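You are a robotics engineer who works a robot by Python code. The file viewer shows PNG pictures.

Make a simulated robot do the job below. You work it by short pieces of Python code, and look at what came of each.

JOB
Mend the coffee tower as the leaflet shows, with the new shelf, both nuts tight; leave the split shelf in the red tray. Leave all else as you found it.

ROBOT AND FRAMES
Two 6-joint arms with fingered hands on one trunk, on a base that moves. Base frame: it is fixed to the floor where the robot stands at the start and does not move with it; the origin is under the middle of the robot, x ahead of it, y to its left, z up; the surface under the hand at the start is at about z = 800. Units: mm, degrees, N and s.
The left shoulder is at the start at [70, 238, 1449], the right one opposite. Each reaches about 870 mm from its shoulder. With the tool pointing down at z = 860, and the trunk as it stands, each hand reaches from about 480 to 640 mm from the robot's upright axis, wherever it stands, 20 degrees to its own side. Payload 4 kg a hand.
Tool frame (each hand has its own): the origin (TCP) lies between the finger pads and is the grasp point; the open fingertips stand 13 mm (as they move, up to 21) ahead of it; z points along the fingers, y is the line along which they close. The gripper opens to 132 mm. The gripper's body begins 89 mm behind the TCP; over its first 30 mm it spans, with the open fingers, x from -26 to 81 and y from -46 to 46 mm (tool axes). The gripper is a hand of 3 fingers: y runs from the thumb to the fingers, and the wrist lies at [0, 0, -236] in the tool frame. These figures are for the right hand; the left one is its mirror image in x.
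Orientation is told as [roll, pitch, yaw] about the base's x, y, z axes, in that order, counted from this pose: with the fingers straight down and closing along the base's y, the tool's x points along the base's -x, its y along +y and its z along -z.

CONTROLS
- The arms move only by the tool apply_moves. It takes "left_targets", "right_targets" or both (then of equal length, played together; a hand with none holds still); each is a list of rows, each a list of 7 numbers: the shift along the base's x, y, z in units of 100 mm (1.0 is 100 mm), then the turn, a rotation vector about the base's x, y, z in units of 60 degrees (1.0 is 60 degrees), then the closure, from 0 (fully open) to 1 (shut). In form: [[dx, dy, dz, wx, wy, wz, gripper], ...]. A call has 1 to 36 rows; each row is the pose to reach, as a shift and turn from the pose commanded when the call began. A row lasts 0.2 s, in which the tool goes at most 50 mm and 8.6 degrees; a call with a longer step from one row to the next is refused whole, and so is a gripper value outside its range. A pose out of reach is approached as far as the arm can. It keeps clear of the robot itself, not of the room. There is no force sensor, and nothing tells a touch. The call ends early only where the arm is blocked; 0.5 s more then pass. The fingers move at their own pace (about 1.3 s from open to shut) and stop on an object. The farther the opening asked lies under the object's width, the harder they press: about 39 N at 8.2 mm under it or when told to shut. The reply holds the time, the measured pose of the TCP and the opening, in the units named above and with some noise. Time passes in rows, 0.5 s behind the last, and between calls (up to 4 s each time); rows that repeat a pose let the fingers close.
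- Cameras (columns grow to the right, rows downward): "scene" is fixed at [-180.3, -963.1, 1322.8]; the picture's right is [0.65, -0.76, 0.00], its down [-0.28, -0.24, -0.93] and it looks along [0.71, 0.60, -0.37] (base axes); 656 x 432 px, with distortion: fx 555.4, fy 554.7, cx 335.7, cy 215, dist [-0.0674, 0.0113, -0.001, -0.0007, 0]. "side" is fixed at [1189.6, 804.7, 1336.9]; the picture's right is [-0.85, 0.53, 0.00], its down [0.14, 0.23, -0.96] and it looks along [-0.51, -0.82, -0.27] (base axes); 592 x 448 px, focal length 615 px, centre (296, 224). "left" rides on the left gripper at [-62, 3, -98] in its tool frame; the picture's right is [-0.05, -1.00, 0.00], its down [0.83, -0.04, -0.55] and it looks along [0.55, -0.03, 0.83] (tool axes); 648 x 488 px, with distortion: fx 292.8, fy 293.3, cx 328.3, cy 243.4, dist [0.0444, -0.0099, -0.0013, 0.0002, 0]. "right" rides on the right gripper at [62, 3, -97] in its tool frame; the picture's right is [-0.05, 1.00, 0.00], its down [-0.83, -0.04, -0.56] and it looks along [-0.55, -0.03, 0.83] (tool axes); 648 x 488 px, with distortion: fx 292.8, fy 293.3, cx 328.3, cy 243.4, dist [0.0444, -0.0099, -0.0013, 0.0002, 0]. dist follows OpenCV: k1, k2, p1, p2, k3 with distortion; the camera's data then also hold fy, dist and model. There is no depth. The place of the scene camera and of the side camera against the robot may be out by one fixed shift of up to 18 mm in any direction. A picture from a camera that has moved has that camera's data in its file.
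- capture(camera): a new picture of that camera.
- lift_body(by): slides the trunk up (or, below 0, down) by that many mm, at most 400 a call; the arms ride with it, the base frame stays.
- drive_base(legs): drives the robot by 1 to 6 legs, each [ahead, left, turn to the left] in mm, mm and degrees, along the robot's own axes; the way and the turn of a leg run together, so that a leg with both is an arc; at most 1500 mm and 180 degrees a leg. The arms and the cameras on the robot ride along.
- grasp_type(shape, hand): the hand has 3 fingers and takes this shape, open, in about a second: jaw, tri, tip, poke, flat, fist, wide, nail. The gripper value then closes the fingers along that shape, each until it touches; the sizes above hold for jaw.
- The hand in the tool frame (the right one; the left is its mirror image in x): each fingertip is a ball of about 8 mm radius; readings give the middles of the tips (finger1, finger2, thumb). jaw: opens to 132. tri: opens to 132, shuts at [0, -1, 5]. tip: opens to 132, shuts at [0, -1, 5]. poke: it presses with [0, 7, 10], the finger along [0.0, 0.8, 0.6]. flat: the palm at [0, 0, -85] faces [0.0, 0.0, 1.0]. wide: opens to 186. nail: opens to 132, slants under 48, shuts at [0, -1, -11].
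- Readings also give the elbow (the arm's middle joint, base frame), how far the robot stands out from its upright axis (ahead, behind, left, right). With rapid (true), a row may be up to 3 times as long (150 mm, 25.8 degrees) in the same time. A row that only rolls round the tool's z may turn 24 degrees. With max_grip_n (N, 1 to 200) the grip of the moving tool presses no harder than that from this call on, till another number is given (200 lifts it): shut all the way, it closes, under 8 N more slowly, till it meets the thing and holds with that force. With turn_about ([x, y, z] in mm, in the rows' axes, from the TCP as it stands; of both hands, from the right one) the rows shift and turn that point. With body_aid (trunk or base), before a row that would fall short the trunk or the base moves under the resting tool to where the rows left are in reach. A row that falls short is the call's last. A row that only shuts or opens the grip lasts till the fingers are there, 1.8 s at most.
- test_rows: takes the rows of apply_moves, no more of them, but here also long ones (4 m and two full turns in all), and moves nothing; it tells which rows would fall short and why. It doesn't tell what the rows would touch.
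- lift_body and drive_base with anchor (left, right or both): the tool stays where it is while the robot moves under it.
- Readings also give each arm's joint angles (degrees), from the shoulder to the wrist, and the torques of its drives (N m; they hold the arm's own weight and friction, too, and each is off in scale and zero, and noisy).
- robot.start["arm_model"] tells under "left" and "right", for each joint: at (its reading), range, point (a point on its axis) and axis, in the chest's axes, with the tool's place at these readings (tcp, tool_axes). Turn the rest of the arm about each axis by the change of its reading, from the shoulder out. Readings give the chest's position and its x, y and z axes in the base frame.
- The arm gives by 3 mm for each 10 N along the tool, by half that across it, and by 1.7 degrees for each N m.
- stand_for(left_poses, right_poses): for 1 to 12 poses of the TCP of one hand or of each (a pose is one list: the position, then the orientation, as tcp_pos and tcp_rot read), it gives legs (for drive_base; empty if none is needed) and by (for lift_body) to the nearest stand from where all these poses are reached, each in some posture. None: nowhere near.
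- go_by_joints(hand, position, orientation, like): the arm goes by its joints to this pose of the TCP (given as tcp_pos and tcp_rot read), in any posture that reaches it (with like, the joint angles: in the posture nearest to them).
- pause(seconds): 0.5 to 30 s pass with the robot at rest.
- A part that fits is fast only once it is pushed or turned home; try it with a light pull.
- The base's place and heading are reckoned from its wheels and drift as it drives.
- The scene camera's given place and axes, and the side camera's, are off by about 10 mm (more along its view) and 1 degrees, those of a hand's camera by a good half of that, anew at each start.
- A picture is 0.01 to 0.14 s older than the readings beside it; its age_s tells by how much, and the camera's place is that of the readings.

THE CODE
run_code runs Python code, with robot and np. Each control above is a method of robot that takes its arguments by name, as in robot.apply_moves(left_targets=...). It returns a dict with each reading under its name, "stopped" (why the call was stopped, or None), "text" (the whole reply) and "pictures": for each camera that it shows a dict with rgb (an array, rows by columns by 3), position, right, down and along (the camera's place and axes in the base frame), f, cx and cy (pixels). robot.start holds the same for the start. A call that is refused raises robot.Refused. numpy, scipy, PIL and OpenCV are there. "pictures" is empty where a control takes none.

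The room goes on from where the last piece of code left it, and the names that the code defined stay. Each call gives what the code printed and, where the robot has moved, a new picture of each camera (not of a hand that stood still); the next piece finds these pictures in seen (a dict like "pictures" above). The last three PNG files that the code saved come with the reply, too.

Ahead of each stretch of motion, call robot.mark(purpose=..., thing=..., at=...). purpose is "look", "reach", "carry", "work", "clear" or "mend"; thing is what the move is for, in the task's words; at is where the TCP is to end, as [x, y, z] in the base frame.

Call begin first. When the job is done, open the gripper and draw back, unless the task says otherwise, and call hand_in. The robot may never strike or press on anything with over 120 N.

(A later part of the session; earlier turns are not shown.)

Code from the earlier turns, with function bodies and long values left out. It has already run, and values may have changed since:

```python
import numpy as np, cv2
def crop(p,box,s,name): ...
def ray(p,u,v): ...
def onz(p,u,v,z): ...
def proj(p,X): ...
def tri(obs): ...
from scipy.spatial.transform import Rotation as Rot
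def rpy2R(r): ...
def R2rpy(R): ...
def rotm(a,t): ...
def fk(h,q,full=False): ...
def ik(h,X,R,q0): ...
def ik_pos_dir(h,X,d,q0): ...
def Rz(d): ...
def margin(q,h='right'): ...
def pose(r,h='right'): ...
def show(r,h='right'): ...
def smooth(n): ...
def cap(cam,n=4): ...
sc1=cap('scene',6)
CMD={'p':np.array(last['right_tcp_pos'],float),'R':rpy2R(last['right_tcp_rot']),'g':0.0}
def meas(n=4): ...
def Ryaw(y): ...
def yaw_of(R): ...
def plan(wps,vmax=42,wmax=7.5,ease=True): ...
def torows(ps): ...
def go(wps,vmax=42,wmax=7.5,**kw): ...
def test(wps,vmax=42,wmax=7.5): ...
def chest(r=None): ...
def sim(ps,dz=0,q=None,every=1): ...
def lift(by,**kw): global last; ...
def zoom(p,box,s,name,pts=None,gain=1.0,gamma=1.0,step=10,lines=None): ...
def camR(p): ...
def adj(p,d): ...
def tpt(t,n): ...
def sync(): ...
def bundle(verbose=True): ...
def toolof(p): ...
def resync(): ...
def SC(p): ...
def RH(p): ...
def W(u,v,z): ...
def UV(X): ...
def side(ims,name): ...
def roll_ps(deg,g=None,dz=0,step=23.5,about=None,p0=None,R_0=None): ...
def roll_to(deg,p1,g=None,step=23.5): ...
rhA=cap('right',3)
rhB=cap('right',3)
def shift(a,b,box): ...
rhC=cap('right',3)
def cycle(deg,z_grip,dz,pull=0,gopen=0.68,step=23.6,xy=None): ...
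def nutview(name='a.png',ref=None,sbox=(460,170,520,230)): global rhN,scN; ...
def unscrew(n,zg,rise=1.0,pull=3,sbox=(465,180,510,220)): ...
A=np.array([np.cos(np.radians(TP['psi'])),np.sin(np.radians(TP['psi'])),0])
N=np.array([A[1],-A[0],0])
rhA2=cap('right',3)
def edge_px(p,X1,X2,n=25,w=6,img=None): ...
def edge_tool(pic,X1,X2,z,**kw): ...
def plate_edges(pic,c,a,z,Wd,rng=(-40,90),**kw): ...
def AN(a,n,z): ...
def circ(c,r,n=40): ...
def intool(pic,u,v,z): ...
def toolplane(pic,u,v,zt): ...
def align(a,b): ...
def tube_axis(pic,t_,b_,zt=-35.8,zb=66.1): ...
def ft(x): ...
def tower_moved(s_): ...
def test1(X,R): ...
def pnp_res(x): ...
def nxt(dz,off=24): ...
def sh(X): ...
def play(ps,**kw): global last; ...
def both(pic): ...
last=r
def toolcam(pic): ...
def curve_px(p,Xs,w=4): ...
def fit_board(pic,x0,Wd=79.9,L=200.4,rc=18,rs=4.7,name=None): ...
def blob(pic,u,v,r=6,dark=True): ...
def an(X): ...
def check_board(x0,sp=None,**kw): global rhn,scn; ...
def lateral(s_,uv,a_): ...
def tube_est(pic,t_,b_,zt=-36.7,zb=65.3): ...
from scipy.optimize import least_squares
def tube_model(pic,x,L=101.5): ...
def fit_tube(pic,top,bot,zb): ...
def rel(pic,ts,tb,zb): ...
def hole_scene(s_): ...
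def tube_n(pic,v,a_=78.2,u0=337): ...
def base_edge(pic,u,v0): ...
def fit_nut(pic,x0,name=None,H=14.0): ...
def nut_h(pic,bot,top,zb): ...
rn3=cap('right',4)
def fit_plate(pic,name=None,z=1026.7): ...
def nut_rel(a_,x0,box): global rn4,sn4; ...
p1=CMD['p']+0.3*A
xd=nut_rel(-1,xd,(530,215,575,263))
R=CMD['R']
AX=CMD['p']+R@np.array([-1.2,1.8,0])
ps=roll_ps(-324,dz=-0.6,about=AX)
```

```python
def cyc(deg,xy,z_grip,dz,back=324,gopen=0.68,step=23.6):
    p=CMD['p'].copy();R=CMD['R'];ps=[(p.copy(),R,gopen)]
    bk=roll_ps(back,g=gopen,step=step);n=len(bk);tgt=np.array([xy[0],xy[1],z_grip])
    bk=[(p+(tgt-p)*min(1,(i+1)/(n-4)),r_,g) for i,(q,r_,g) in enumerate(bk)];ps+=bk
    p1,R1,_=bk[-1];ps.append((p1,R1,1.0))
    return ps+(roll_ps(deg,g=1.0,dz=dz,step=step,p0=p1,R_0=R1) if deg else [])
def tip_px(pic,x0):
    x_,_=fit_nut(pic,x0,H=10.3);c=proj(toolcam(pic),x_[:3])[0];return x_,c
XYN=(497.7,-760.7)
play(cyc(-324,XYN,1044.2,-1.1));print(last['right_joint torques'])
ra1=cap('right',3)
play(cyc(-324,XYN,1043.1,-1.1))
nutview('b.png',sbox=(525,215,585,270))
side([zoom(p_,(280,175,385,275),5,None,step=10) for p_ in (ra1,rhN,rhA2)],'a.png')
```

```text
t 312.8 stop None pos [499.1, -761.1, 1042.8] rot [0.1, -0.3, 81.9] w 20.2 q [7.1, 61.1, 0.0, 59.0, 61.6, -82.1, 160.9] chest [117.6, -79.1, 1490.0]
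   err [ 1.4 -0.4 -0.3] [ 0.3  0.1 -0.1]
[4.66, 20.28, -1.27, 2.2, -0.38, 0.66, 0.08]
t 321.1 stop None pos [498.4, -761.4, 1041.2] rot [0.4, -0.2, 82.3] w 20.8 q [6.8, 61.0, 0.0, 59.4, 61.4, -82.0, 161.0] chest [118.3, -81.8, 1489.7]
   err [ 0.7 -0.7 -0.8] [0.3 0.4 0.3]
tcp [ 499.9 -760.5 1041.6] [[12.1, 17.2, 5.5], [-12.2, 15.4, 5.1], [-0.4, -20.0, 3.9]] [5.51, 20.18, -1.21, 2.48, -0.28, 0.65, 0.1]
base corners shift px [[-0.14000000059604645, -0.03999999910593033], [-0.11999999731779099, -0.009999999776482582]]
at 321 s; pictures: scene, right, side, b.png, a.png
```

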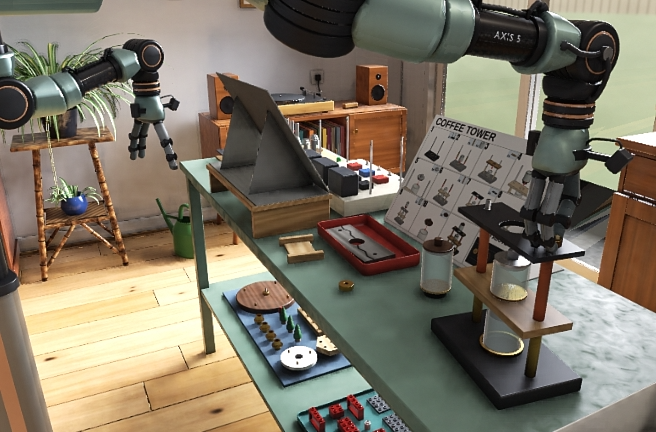

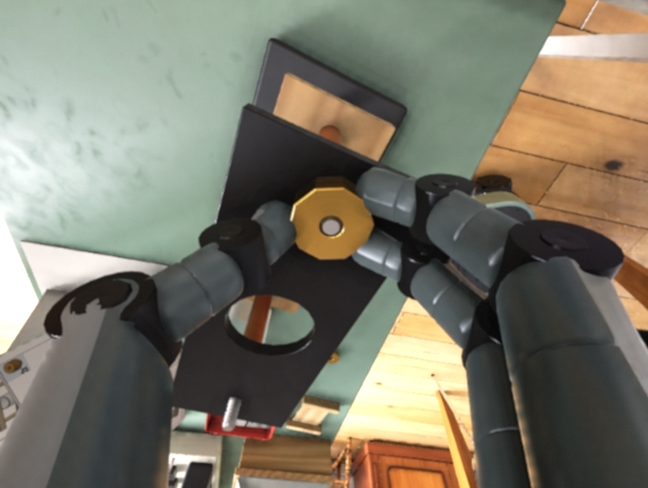

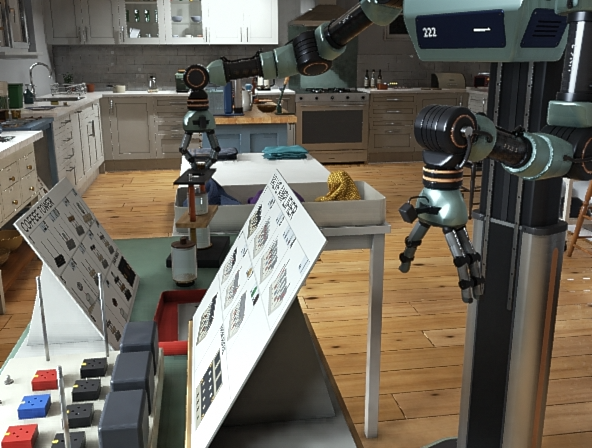

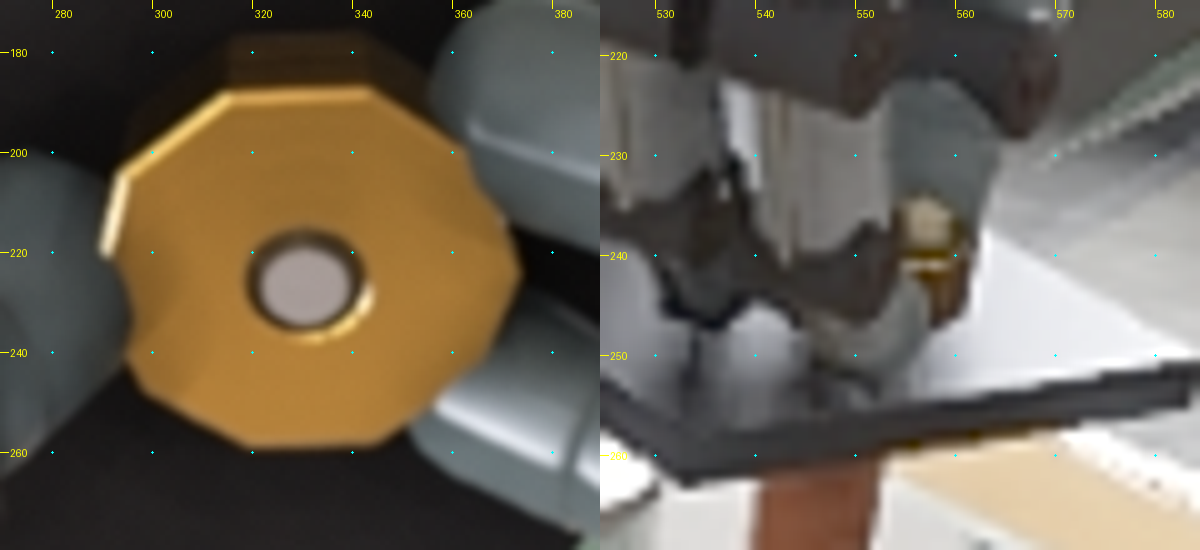

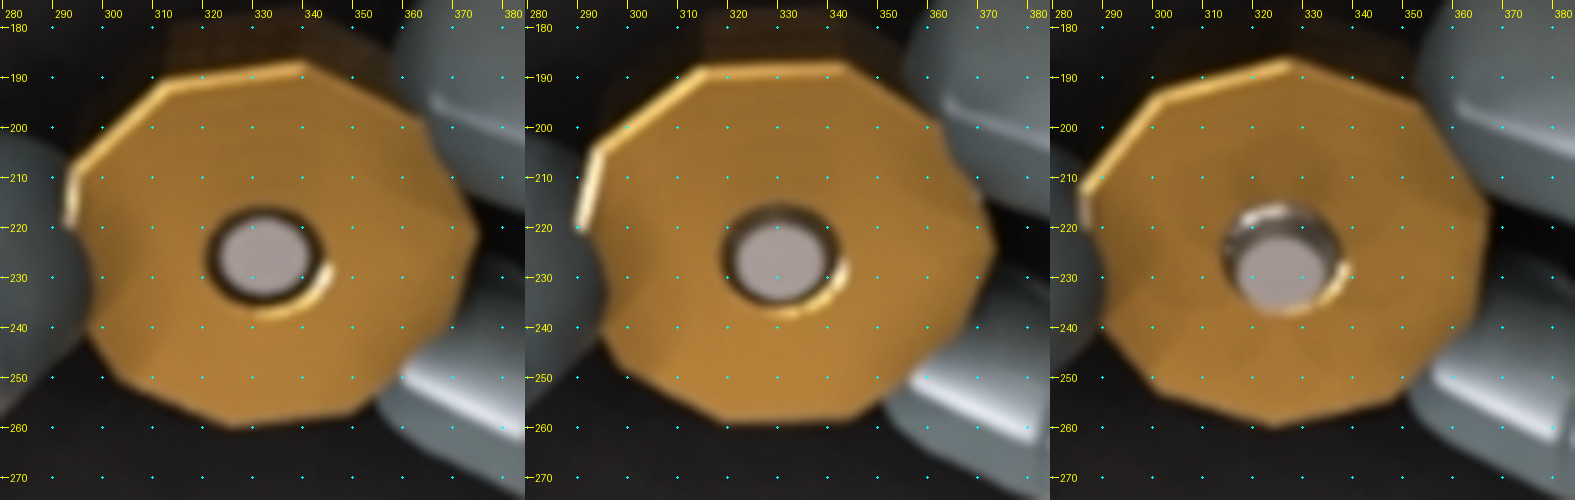

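```python
play(cyc(-324,XYN,1042.1,-1.4))
nutview('b.png',sbox=(525,215,585,270))
side([zoom(p_,(280,175,385,275),6,None,step=10) for p_ in (rhN,rhA2)],'a.png')
```

```text
t 329.8 stop None pos [498.2, -760.8, 1039.5] rot [0.0, 0.1, 82.0] w 19.7 q [6.2, 61.1, 0.0, 59.9, 61.5, -81.4, 161.5] chest [117.9, -81.7, 1489.7]
   err [ 0.5 -0.1 -1.2] [-0.1  0.  -0. ]
tcp [ 498.6 -761.9 1041.2] [[12.1, 17.2, 5.5], [-12.2, 15.4, 5.1], [-0.4, -20.0, 3.9]] [4.11, 18.85, -1.19, 2.26, 0.0, 0.02, 0.12]
base corners shift px [[-0.15000000596046448, -0.05000000074505806], [-0.10999999940395355, -0.019999999552965164]]
at 330 s; pictures: scene, side, b.png, a.png
```

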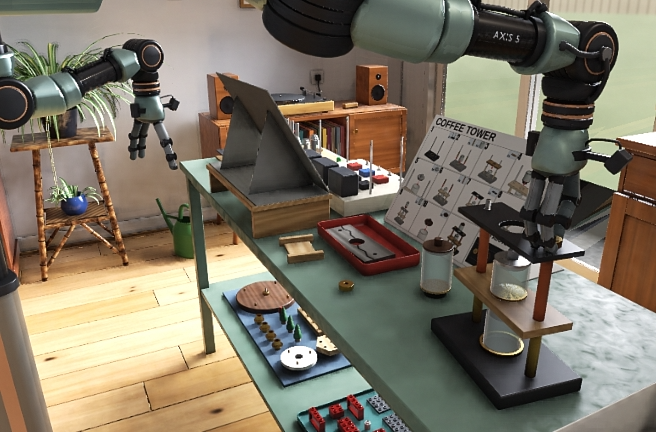

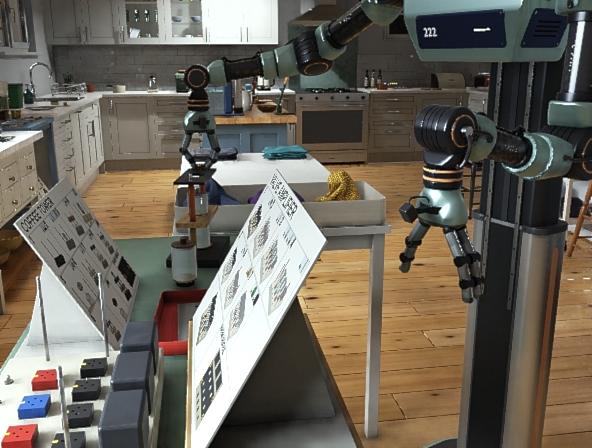

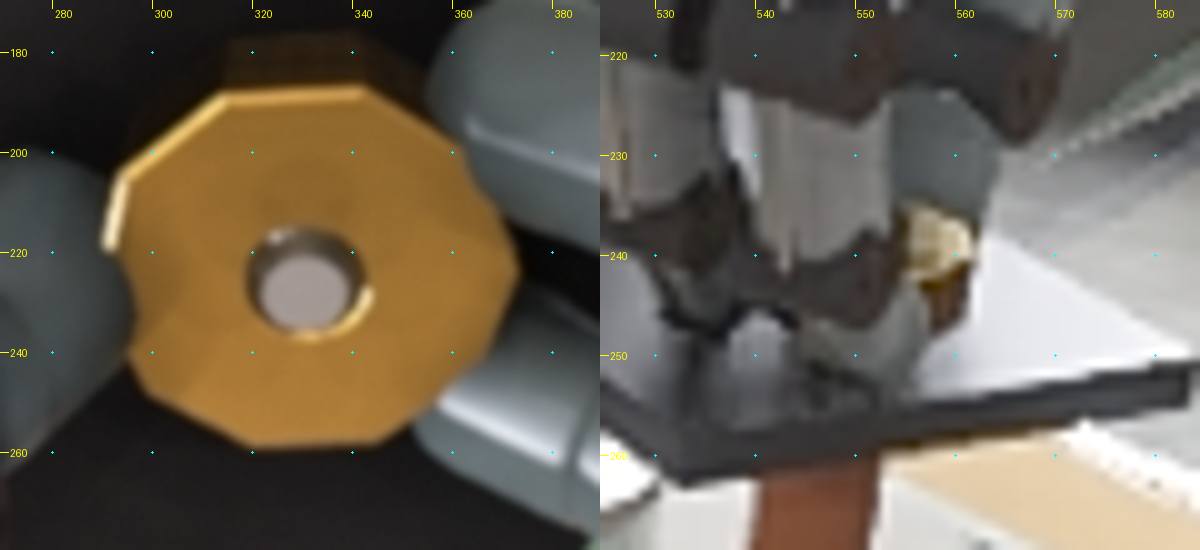

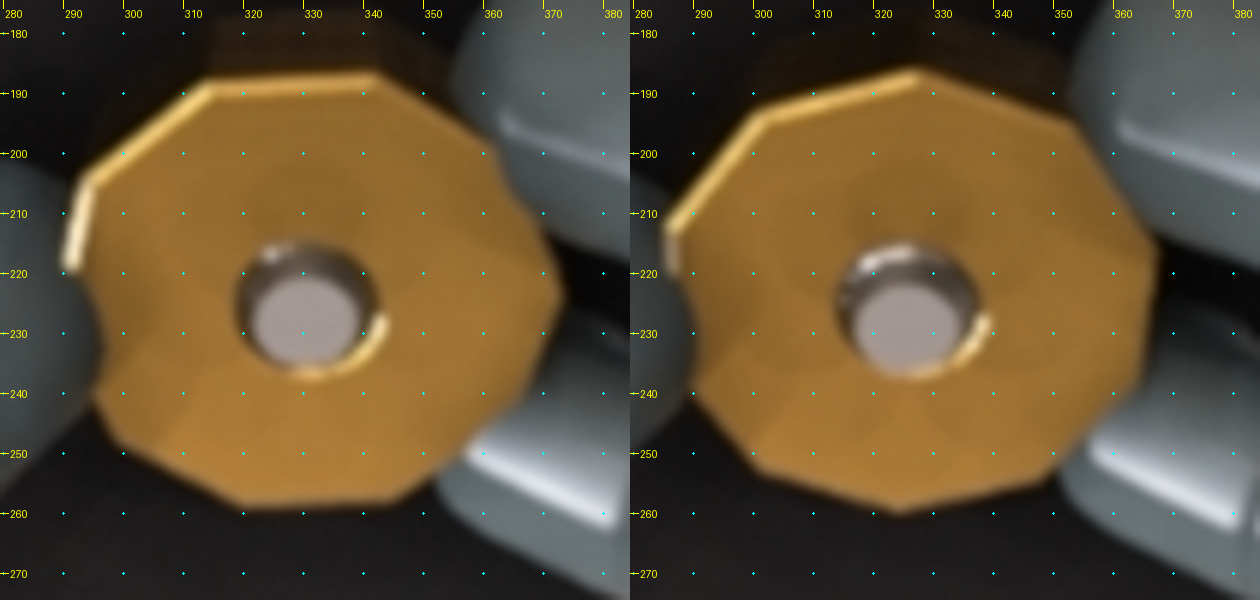

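```python
import io,contextlib
def quiet(f,*a,**k):
    with contextlib.redirect_stdout(io.StringIO()): return f(*a,**k)
def tipoff(pic,x_):
    p=toolcam(pic);c=proj(p,x_[:3])[0];a=pic['rgb'].astype(float);u0,v0=int(c[0]),int(c[1]);w=a[v0-13:v0+16,u0-12:u0+13];b=w[:,:,2];m=np.clip((b-100)/40,0,1)*(w[:,:,0]-w[:,:,2]<45)
    yy,xx=np.mgrid[v0-13:v0+16,u0-12:u0+13];m=m*(np.hypot(xx-c[0],yy-c[1]-3)<10.5);return round(float((m*yy).sum()/m.sum()-c[1]),2)
def state(x0,tag=''):
    global rhN,scN
    rhN=cap('right',2);scN=cap('scene',2);x_,_=quiet(fit_nut,rhN,x0,H=10.3);p,R=pose(last)
    tw=np.array([shift(sc1,scN,b) for b in[(485,380,520,420),(565,365,595,400)]])
    print(tag,'yaw',round(yaw_of(R),1),'lag',round(float(np.degrees(Rot.from_matrix(R@CMD['R'].T).as_rotvec())[2]),2),'tq7',last['right_joint torques'][-1],'spin',round(x_[5],1),'tip',tipoff(rhN,x_),'w',last['right_grip_width'],'tower',tw.round(2).tolist())
    return x_,last['right_joint torques'][-1],np.abs(tw+[.11,.03]).max()
x0=[0,0.8,0.5,0,0,17,14.9]
for p_,sp in((ra1,12),(rhN,17),(rhA2,7),(rhA,20)):
    x_,_=quiet(fit_nut,p_,[0,0.8 if p_ is not rhA2 and p_ is not rhA else -1,0.5,0,0,sp,14.9],H=10.3);print(x_.round(1),tipoff(p_,x_))
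quiet(play,cyc(-70,XYN,1041.2,-0.3))
xs,tq,tw=state(x0,'70');s0=xs[5];tot=70
while tot<300 and abs(xs[5]-s0)<3 and tq<0.25 and tw<0.3:
    quiet(play,roll_ps(-23,dz=-0.08));tot+=23
    xs,tq,tw=state(xs,str(tot))
side([zoom(p_,(280,175,385,275),6,None,step=10) for p_ in (rhN,rhA2)],'a.png')
```

```text
[ 0.3  1.1 -0.6  0.4 -1.1 12.5 14.9] -0.32
[ 0.7  0.4 -0.8  0.  -1.6 17.5 14.9] 2.4
[ 0.4 -1.  -0.5  1.1 -0.2  5.6 14.9] 2.88
[-0.3 -0.8  1.5 -1.  -1.3 24.8 14.9] 3.22
70 yaw -24.1 lag -0.1 tq7 0.12 spin 17.1 tip 3.75 w 21.2 tower [[-0.15, -0.05], [-0.13, -0.02]]
93 yaw -47.0 lag -0.0 tq7 0.13 spin 18.7 tip 3.77 w 21.3 tower [[-0.15, -0.03], [-0.13, -0.01]]
116 yaw -70.3 lag -0.3 tq7 0.1 spin 21.8 tip 3.35 w 21.3 tower [[-0.18, -0.04], [-0.14, -0.01]]
at 337 s; pictures: scene, right, side, a.png
```

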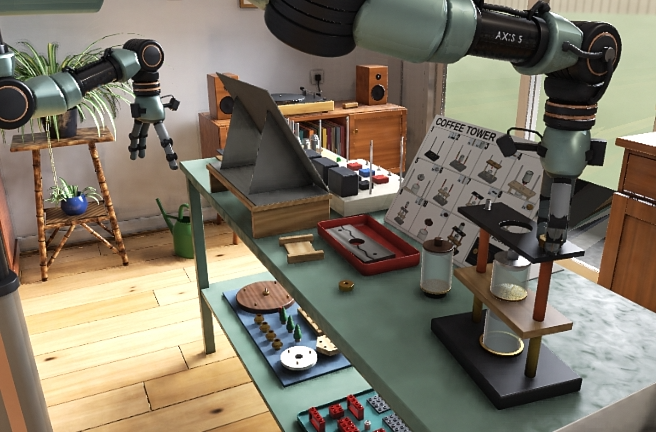

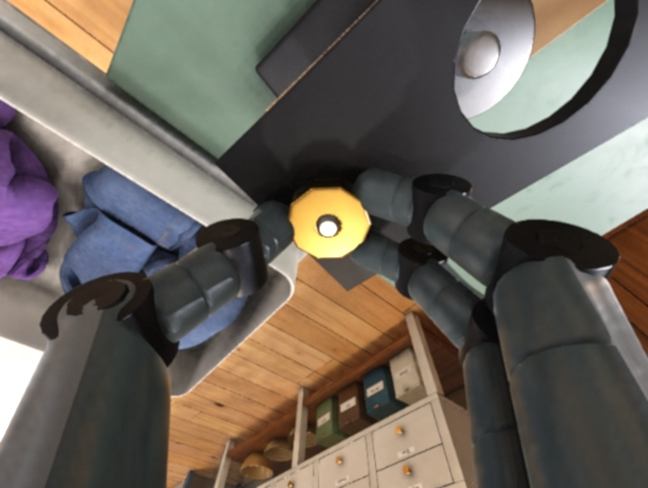

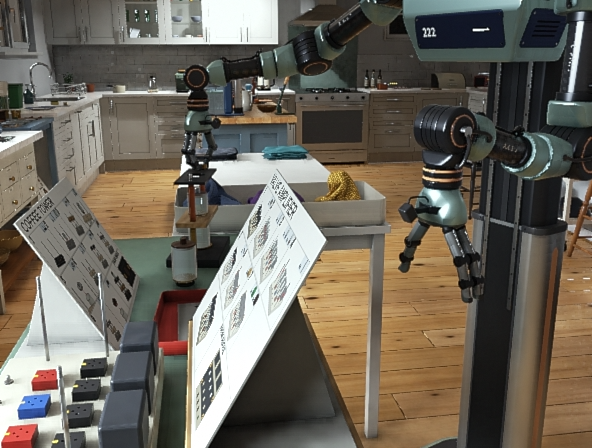

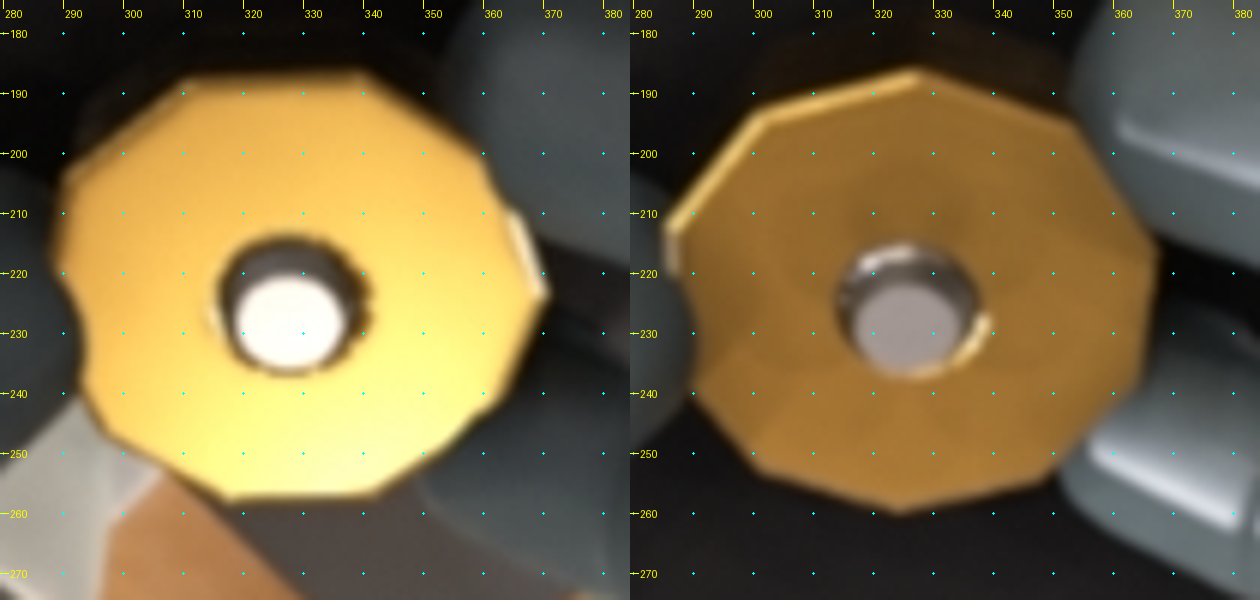

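```python
def spin_of(pic,zt=0.0):
    a=cv2.GaussianBlur(pic['rgb'].astype(np.float32),(0,0),.6);o=a[:,:,0]-a[:,:,2];p=toolcam(pic)
    ref=np.median(o[200:212,315:345]);m=(o>.55*ref).astype(np.uint8);m[:175]=0;m[268:]=0;m[:,:280]=0;m[:,385:]=0
    big=cv2.resize(o[175:268,280:385],None,fx=4,fy=4,interpolation=cv2.INTER_CUBIC)>.55*ref
    cs,_=cv2.findContours(big.astype(np.uint8),cv2.RETR_EXTERNAL,cv2.CHAIN_APPROX_NONE);c=max(cs,key=cv2.contourArea)[::4,0].astype(float);c=(c+.5)/4-.5+[280,175]
    P=[]
    for u,v in c:
        o_,d=ray(p,u,v);P.append((o_+d*(zt-o_[2])/d[2])[:2])
    P=np.array(P);c0=(P.max(0)+P.min(0))/2;ang=np.degrees(np.arctan2(*(P-c0).T[::-1]));P=P[(abs(ang)<38)|(abs(ang)>142)|((ang<-38)&(ang>-62))|((ang<-125))]
    best=None
    for s0 in(0,9,18,27):
        def f(x):
            Q=P-x[:2];t=(np.arctan2(Q[:,1],Q[:,0])-np.radians(x[2]))%np.radians(36)-np.radians(18);return np.hypot(*Q.T)*np.cos(t)-x[3]
        s=least_squares(f,[*c0,s0,14.2],loss='cauchy',f_scale=.15)
        if best is None or s.cost<best.cost: best=s
    return best.x[2]%36,best.x
for p_ in (rn3,ra1,rhN,rhA2,rhA,rhB,rhC): s_,x_=spin_of(p_);print(round(s_,1),x_.round(2),'world angle',round((yaw_of(toolof(p_)[1])-s_)%36,1))
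```

```text
10.2 [-0.8  1.9 10.2 14.3] world angle 35.7
12.1 [ 0.2  1.  12.1 14.5] world angle 33.7
19.0 [ 0.5 -0.6 19.  13.9] world angle 18.6
5.3 [ 0.4 -1.3  5.3 14.4] world angle 1.9
25.3 [ 0.7 -0.8 25.3 14.2] world angle 1.3
24.5 [ 0.1  0.2 24.5 14.4] world angle 13.3
23.9 [  0.3  -0.1 -12.1  14.1] world angle 3.1
at 337 s; pictures: none, as the robot has not moved
```

```python
def state(tag=''):
    global rhN,scN
    rhN=cap('right',2);scN=cap('scene',2);s_,x_=spin_of(rhN);p,R=pose(last)
    tw=np.array([shift(sc1,scN,b) for b in[(485,380,520,420),(565,365,595,400)]])
    print(tag,'yaw',round(yaw_of(R),1),'z',round(p[2],1),'lag',round(float(np.degrees(Rot.from_matrix(R@CMD['R'].T).as_rotvec())[2]),2),'tq7',last['right_joint torques'][-1],'spin',round(s_,1),'world',round((yaw_of(R)-s_)%36,1),'w',last['right_grip_width'],'tower',tw.round(2).tolist())
    return s_,last['right_joint torques'][-1],np.abs(tw+[.13,.03]).max()
s0=19.;s_=s0;tq=.1;tw=0
while tot<300 and abs((s_-s0+18)%36-18)<4.5 and tq<0.22 and tw<0.3:
    quiet(play,roll_ps(-23,dz=-0.08));tot+=23
    s_,tq,tw=state(str(tot))
side([zoom(p_,(280,175,385,275),6,None,step=10) for p_ in (rhN,rhA2)],'a.png')
```

```text
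139 yaw -93.0 z 1040.5 lag -0.0 tq7 0.15 spin 18.0 world 33.0 w 21.3 tower [[-0.15, -0.05], [-0.13, -0.03]]
162 yaw -116.3 z 1040.1 lag -0.3 tq7 0.1 spin 18.3 world 9.4 w 21.3 tower [[-0.17, -0.03], [-0.14, -0.02]]
185 yaw -139.2 z 1040.7 lag -0.2 tq7 0.18 spin 18.3 world 22.5 w 21.2 tower [[-0.17, -0.05], [-0.14, -0.01]]
208 yaw -162.1 z 1040.7 lag -0.1 tq7 0.17 spin 17.7 world 0.2 w 21.3 tower [[-0.16, -0.04], [-0.15, -0.01]]
231 yaw 174.9 z 1040.2 lag -0.1 tq7 0.17 spin 18.6 world 12.3 w 21.3 tower [[-0.17, -0.06], [-0.15, -0.03]]
254 yaw 152.0 z 1038.9 lag 0.0 tq7 0.16 spin 17.7 world 26.3 w 20.9 tower [[-0.18, -0.06], [-0.14, -0.02]]
277 yaw 129.3 z 1038.9 lag 0.3 tq7 0.28 spin 16.7 world 4.6 w 20.9 tower [[-0.17, -0.04], [-0.15, -0.03]]
at 342 s; pictures: scene, right, side, a.png
```

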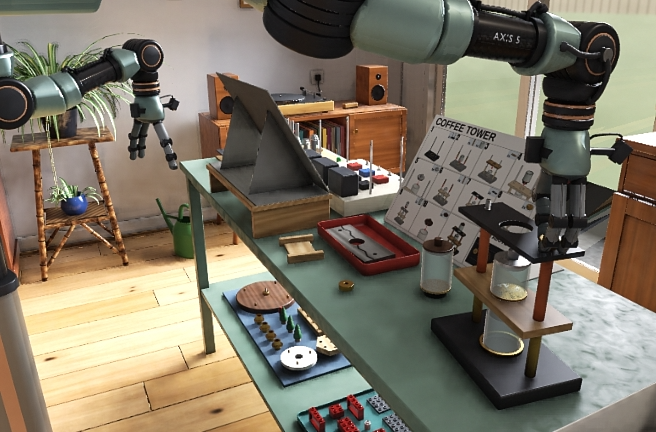

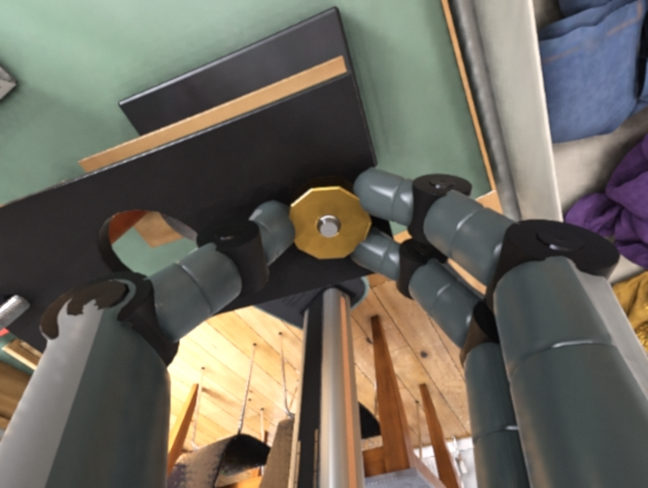

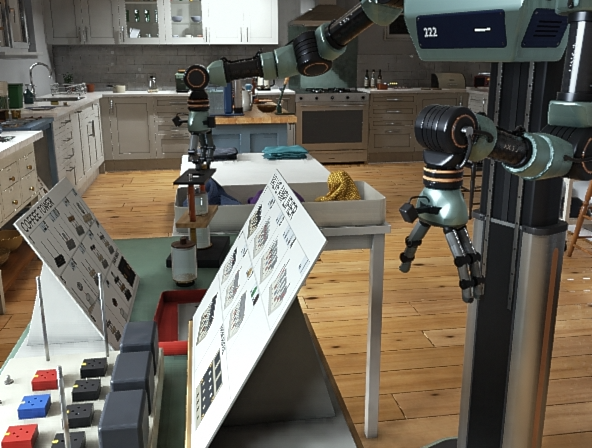

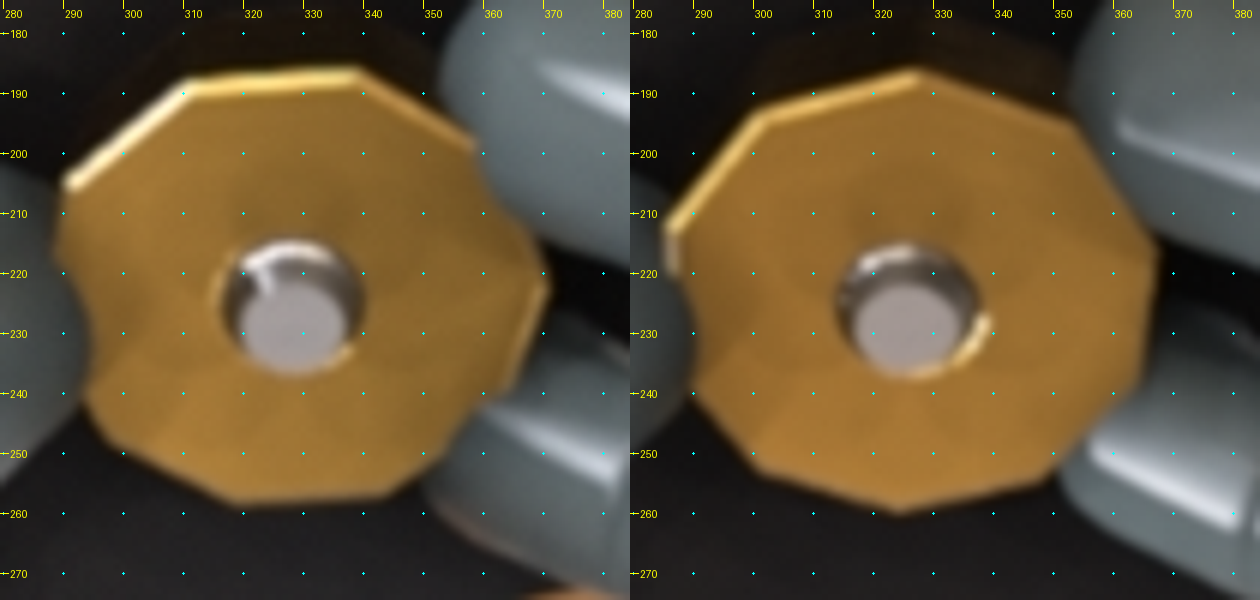

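```python
prev=16.7
for i in range(4):
    quiet(play,roll_ps(-12,dz=0));tot+=12
    s_,tq,tw=state(str(tot))
    if tw>0.3 or (prev-s_)%36>7 and (prev-s_)%36<18 or tq>0.9: break
    prev=s_
side([zoom(p_,(280,175,385,275),6,None,step=10) for p_ in (rhN,rhA2)],'a.png');print(last['right_fingertips'])
```

```text
289 yaw 116.9 z 1039.4 lag -0.1 tq7 0.32 spin 15.6 world 29.3 w 20.9 tower [[-0.16, -0.05], [-0.14, -0.05]]
301 yaw 105.3 z 1039.4 lag 0.3 tq7 0.3 spin 14.7 world 18.6 w 21.0 tower [[-0.13, -0.04], [-0.15, -0.03]]
313 yaw 93.3 z 1039.9 lag 0.3 tq7 0.39 spin 11.1 world 10.2 w 21.7 tower [[-0.12, -0.04], [-0.15, -0.03]]
325 yaw 81.5 z 1039.9 lag 0.5 tq7 0.53 spin 9.3 world 0.2 w 21.8 tower [[-0.14, -0.03], [-0.15, -0.05]]
[[11.9, 16.2, 5.0], [-11.5, 16.8, 5.1], [-0.6, -20.4, 2.9]]
at 344 s; pictures: scene, right, side, a.png
```

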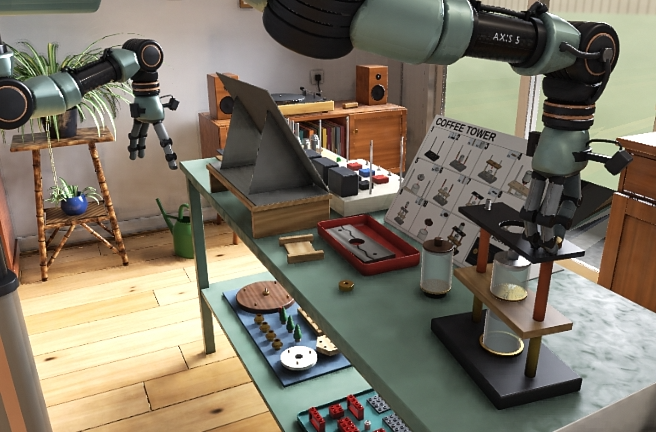

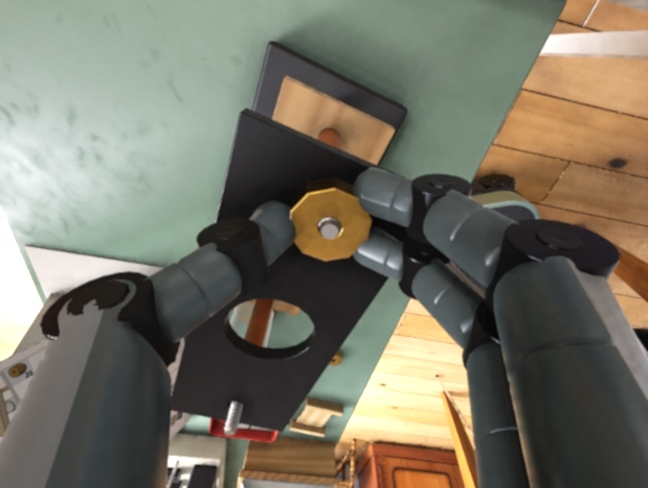

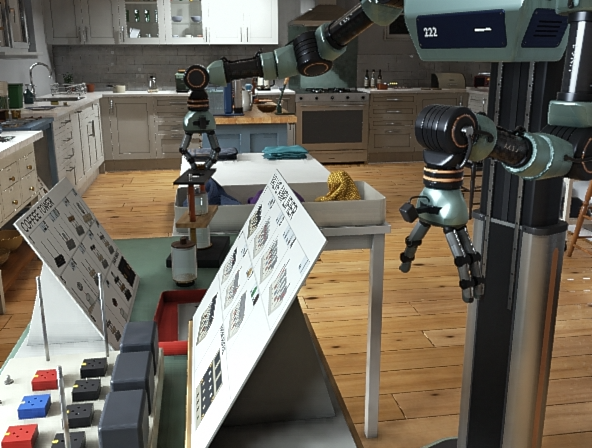

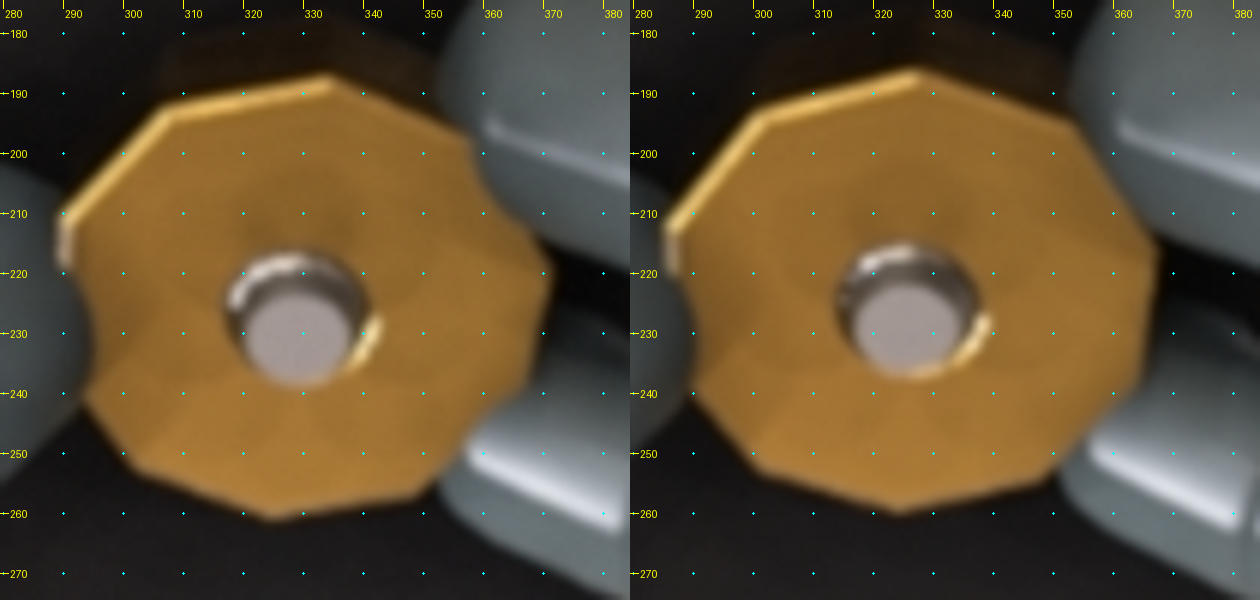

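```python
def tip_off(pic,show=False):
    s_,x_=spin_of(pic);p=toolcam(pic);c=proj(p,[x_[0],x_[1],0])[0]
    th=np.linspace(0,2*np.pi,48,endpoint=False);y=np.array([x_[0]-1.4,x_[1],3.35])
    for w in(2.5,1.5):
        e=curve_px(p,np.c_[y[0]+y[2]*np.cos(th),y[1]+y[2]*np.sin(th),0*th],w);e=e[e[:,2]>4]
        P=np.array([(lambda o,d:(o-d*o[2]/d[2])[:2])(*ray(p,u,v)) for u,v,_ in e])
        y=least_squares(lambda y:np.hypot(*(P-y[:2]).T)-y[2],y,loss='cauchy',f_scale=.08).x
    return (y[:2]-x_[:2]).round(2).tolist(),round(y[2],2),round(x_[3],2)
rT1=cap('right',6)
for nm,p_ in(('now',rT1),('orig near',rhA2),('orig far',rhA),('far -47',rhB),('far -324',rhC)): print(nm,tip_off(p_))
```

```text
now ([-1.95, 0.09], np.float64(3.2), np.float64(14.51))
orig near ([-1.81, 0.04], np.float64(3.21), np.float64(14.38))
orig far ([-1.83, -0.11], np.float64(3.13), np.float64(14.16))
far -47 ([-1.8, -0.17], np.float64(3.16), np.float64(14.37))
far -324 ([-1.26, 0.31], np.float64(3.25), np.float64(14.12))
at 344 s; pictures: none, as the robot has not moved
```

```python
quiet(play,cyc(0,XYN,1040.6,0,back=62),max_grip_n=28)
s_,tq,tw=state('regrip');wprev=(yaw_of(pose(last)[1])-s_)%36
for i in range(5):
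    quiet(play,roll_ps(-12,dz=0))
    s_,tq,tw=state(str(i));w_=(yaw_of(pose(last)[1])-s_)%36;adv=(wprev-w_+9)%36-9;wprev=w_;print('   nut advanced',round(adv,1))
    if tw>0.3 or (adv<4 and tq>0.45) or tq>0.9: break
side([zoom(p_,(280,175,385,275),6,None,step=10) for p_ in (rhN,rhA2)],'a.png');print(last['right_fingertips'],tip_off(rhN))
```

```text
regrip yaw 143.6 z 1040.7 lag 0.6 tq7 0.0 spin 35.4 world 0.2 w 25.7 tower [[-0.13, -0.06], [-0.15, -0.04]]
0 yaw 131.4 z 1037.6 lag 0.4 tq7 0.29 spin 23.7 world 35.7 w 25.2 tower [[-0.14, -0.06], [-0.14, -0.05]]
   nut advanced 0.5
1 yaw 119.7 z 1037.6 lag 0.7 tq7 0.54 spin 15.5 world 32.2 w 25.0 tower [[-0.15, -0.04], [-0.14, -0.04]]
   nut advanced 3.5
[[11.3, 16.9, 2.6], [-11.9, 16.9, 3.7], [0.0, -19.0, 3.1]] ([-2.06, 0.12], np.float64(3.17), np.float64(14.56))
at 348 s; pictures: scene, right, side, a.png
```

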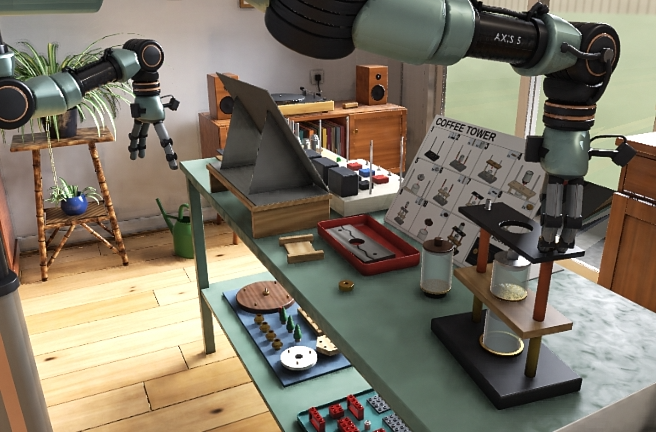

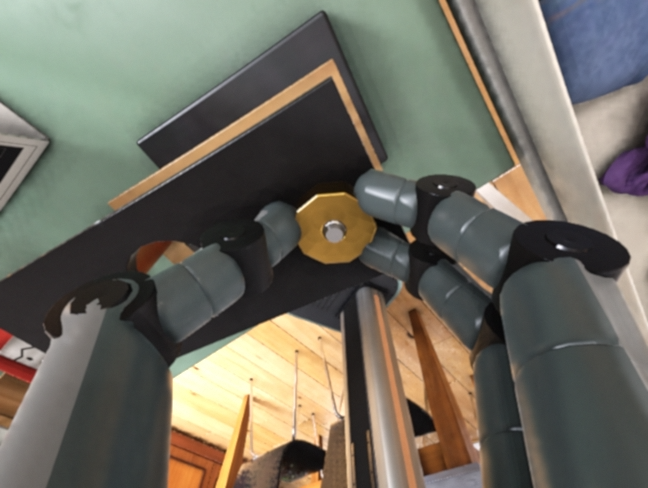

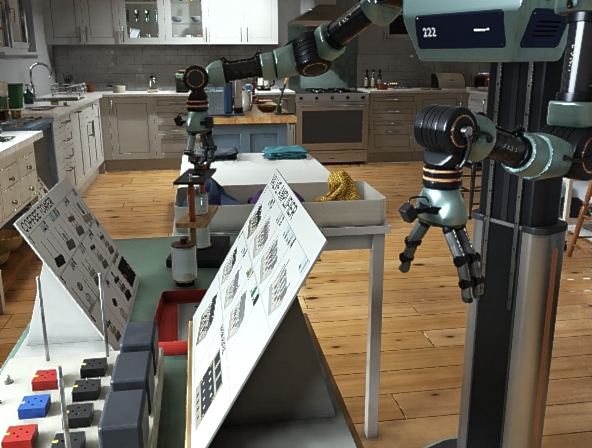

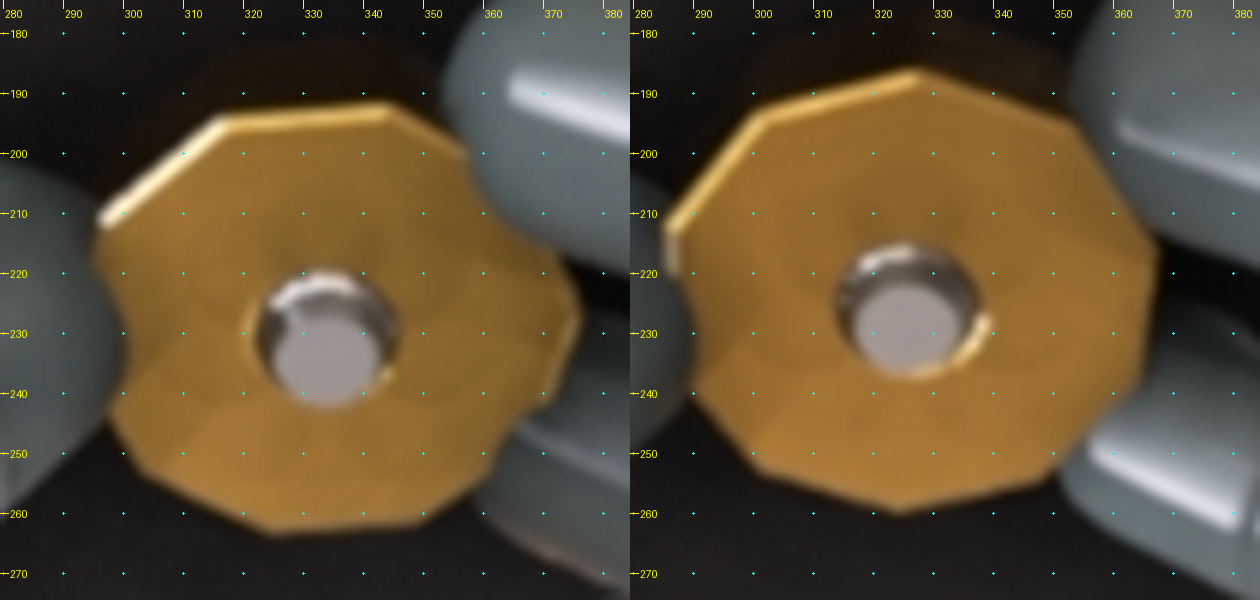

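```python
quiet(play,roll_ps(-14,dz=0.5))
s_,tq,tw=state('last');w_=(yaw_of(pose(last)[1])-s_)%36;print('   nut advanced',round((wprev-w_+9)%36-9,1));wprev=w_
print(last['right_fingertips'],tip_off(rhN),last['right_joint torques'])
```

```text
last yaw 105.6 z 1037.2 lag 0.6 tq7 0.18 spin 10.9 world 22.7 w 23.4 tower [[-0.14, -0.04], [-0.15, -0.02]]
   nut advanced 9.5
[[12.0, 15.4, 2.5], [-11.5, 15.1, 4.5], [-0.3, -17.4, 1.5]] ([-1.98, 0.06], np.float64(3.16), np.float64(14.61)) [2.44, 16.14, -1.19, 1.69, 0.2, -0.89, 0.18]
at 349 s; pictures: scene, right, side
```

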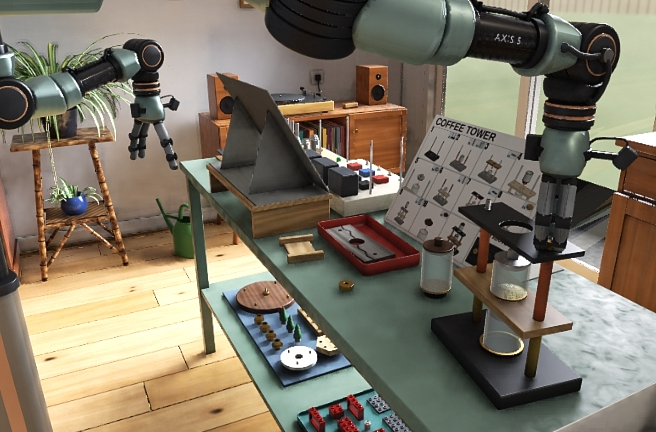

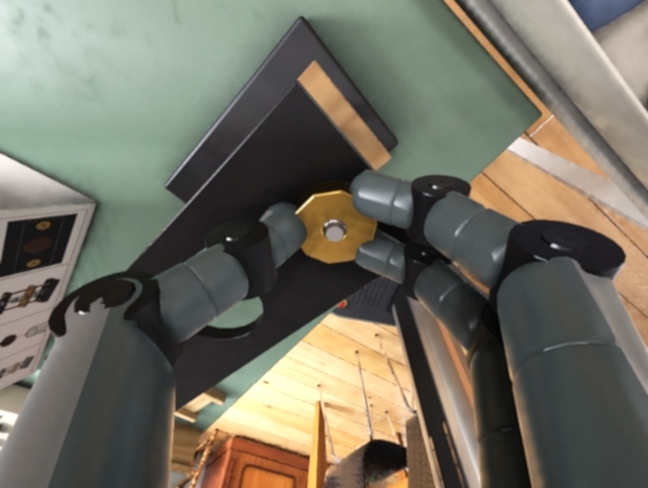

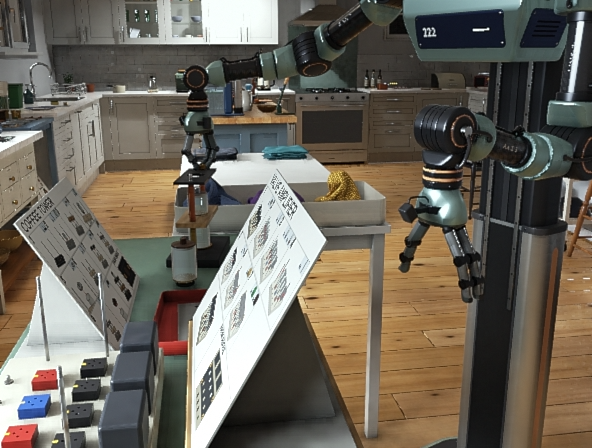

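```python
rT2=cap('right',6);s_,x_=spin_of(rT2);print(s_,x_)
p=toolcam(rT2);L=proj(p,[[x_[0]+x_[3]/np.cos(np.radians(18))*np.cos(np.radians(x_[2]+36*k)),x_[1]+x_[3]/np.cos(np.radians(18))*np.sin(np.radians(x_[2]+36*k)),0] for k in range(11)])
zoom(rT2,(270,165,400,285),8,'a.png',step=10,lines=[L],gamma=.7)
sT=cap('scene',6);side([zoom(sT,(520,205,590,275),9,None,step=10,gamma=.7),zoom(sc1,(520,205,590,275),9,None,step=10,gamma=.7)],'b.png')
print([robot.capture(camera='side').get('right_joint torques') for _ in range(3)])
```

```text
10.436512617450955 [-1.2  1.6 10.4 14.6]
[None, None, None]
at 349 s; pictures: a.png, b.png
```

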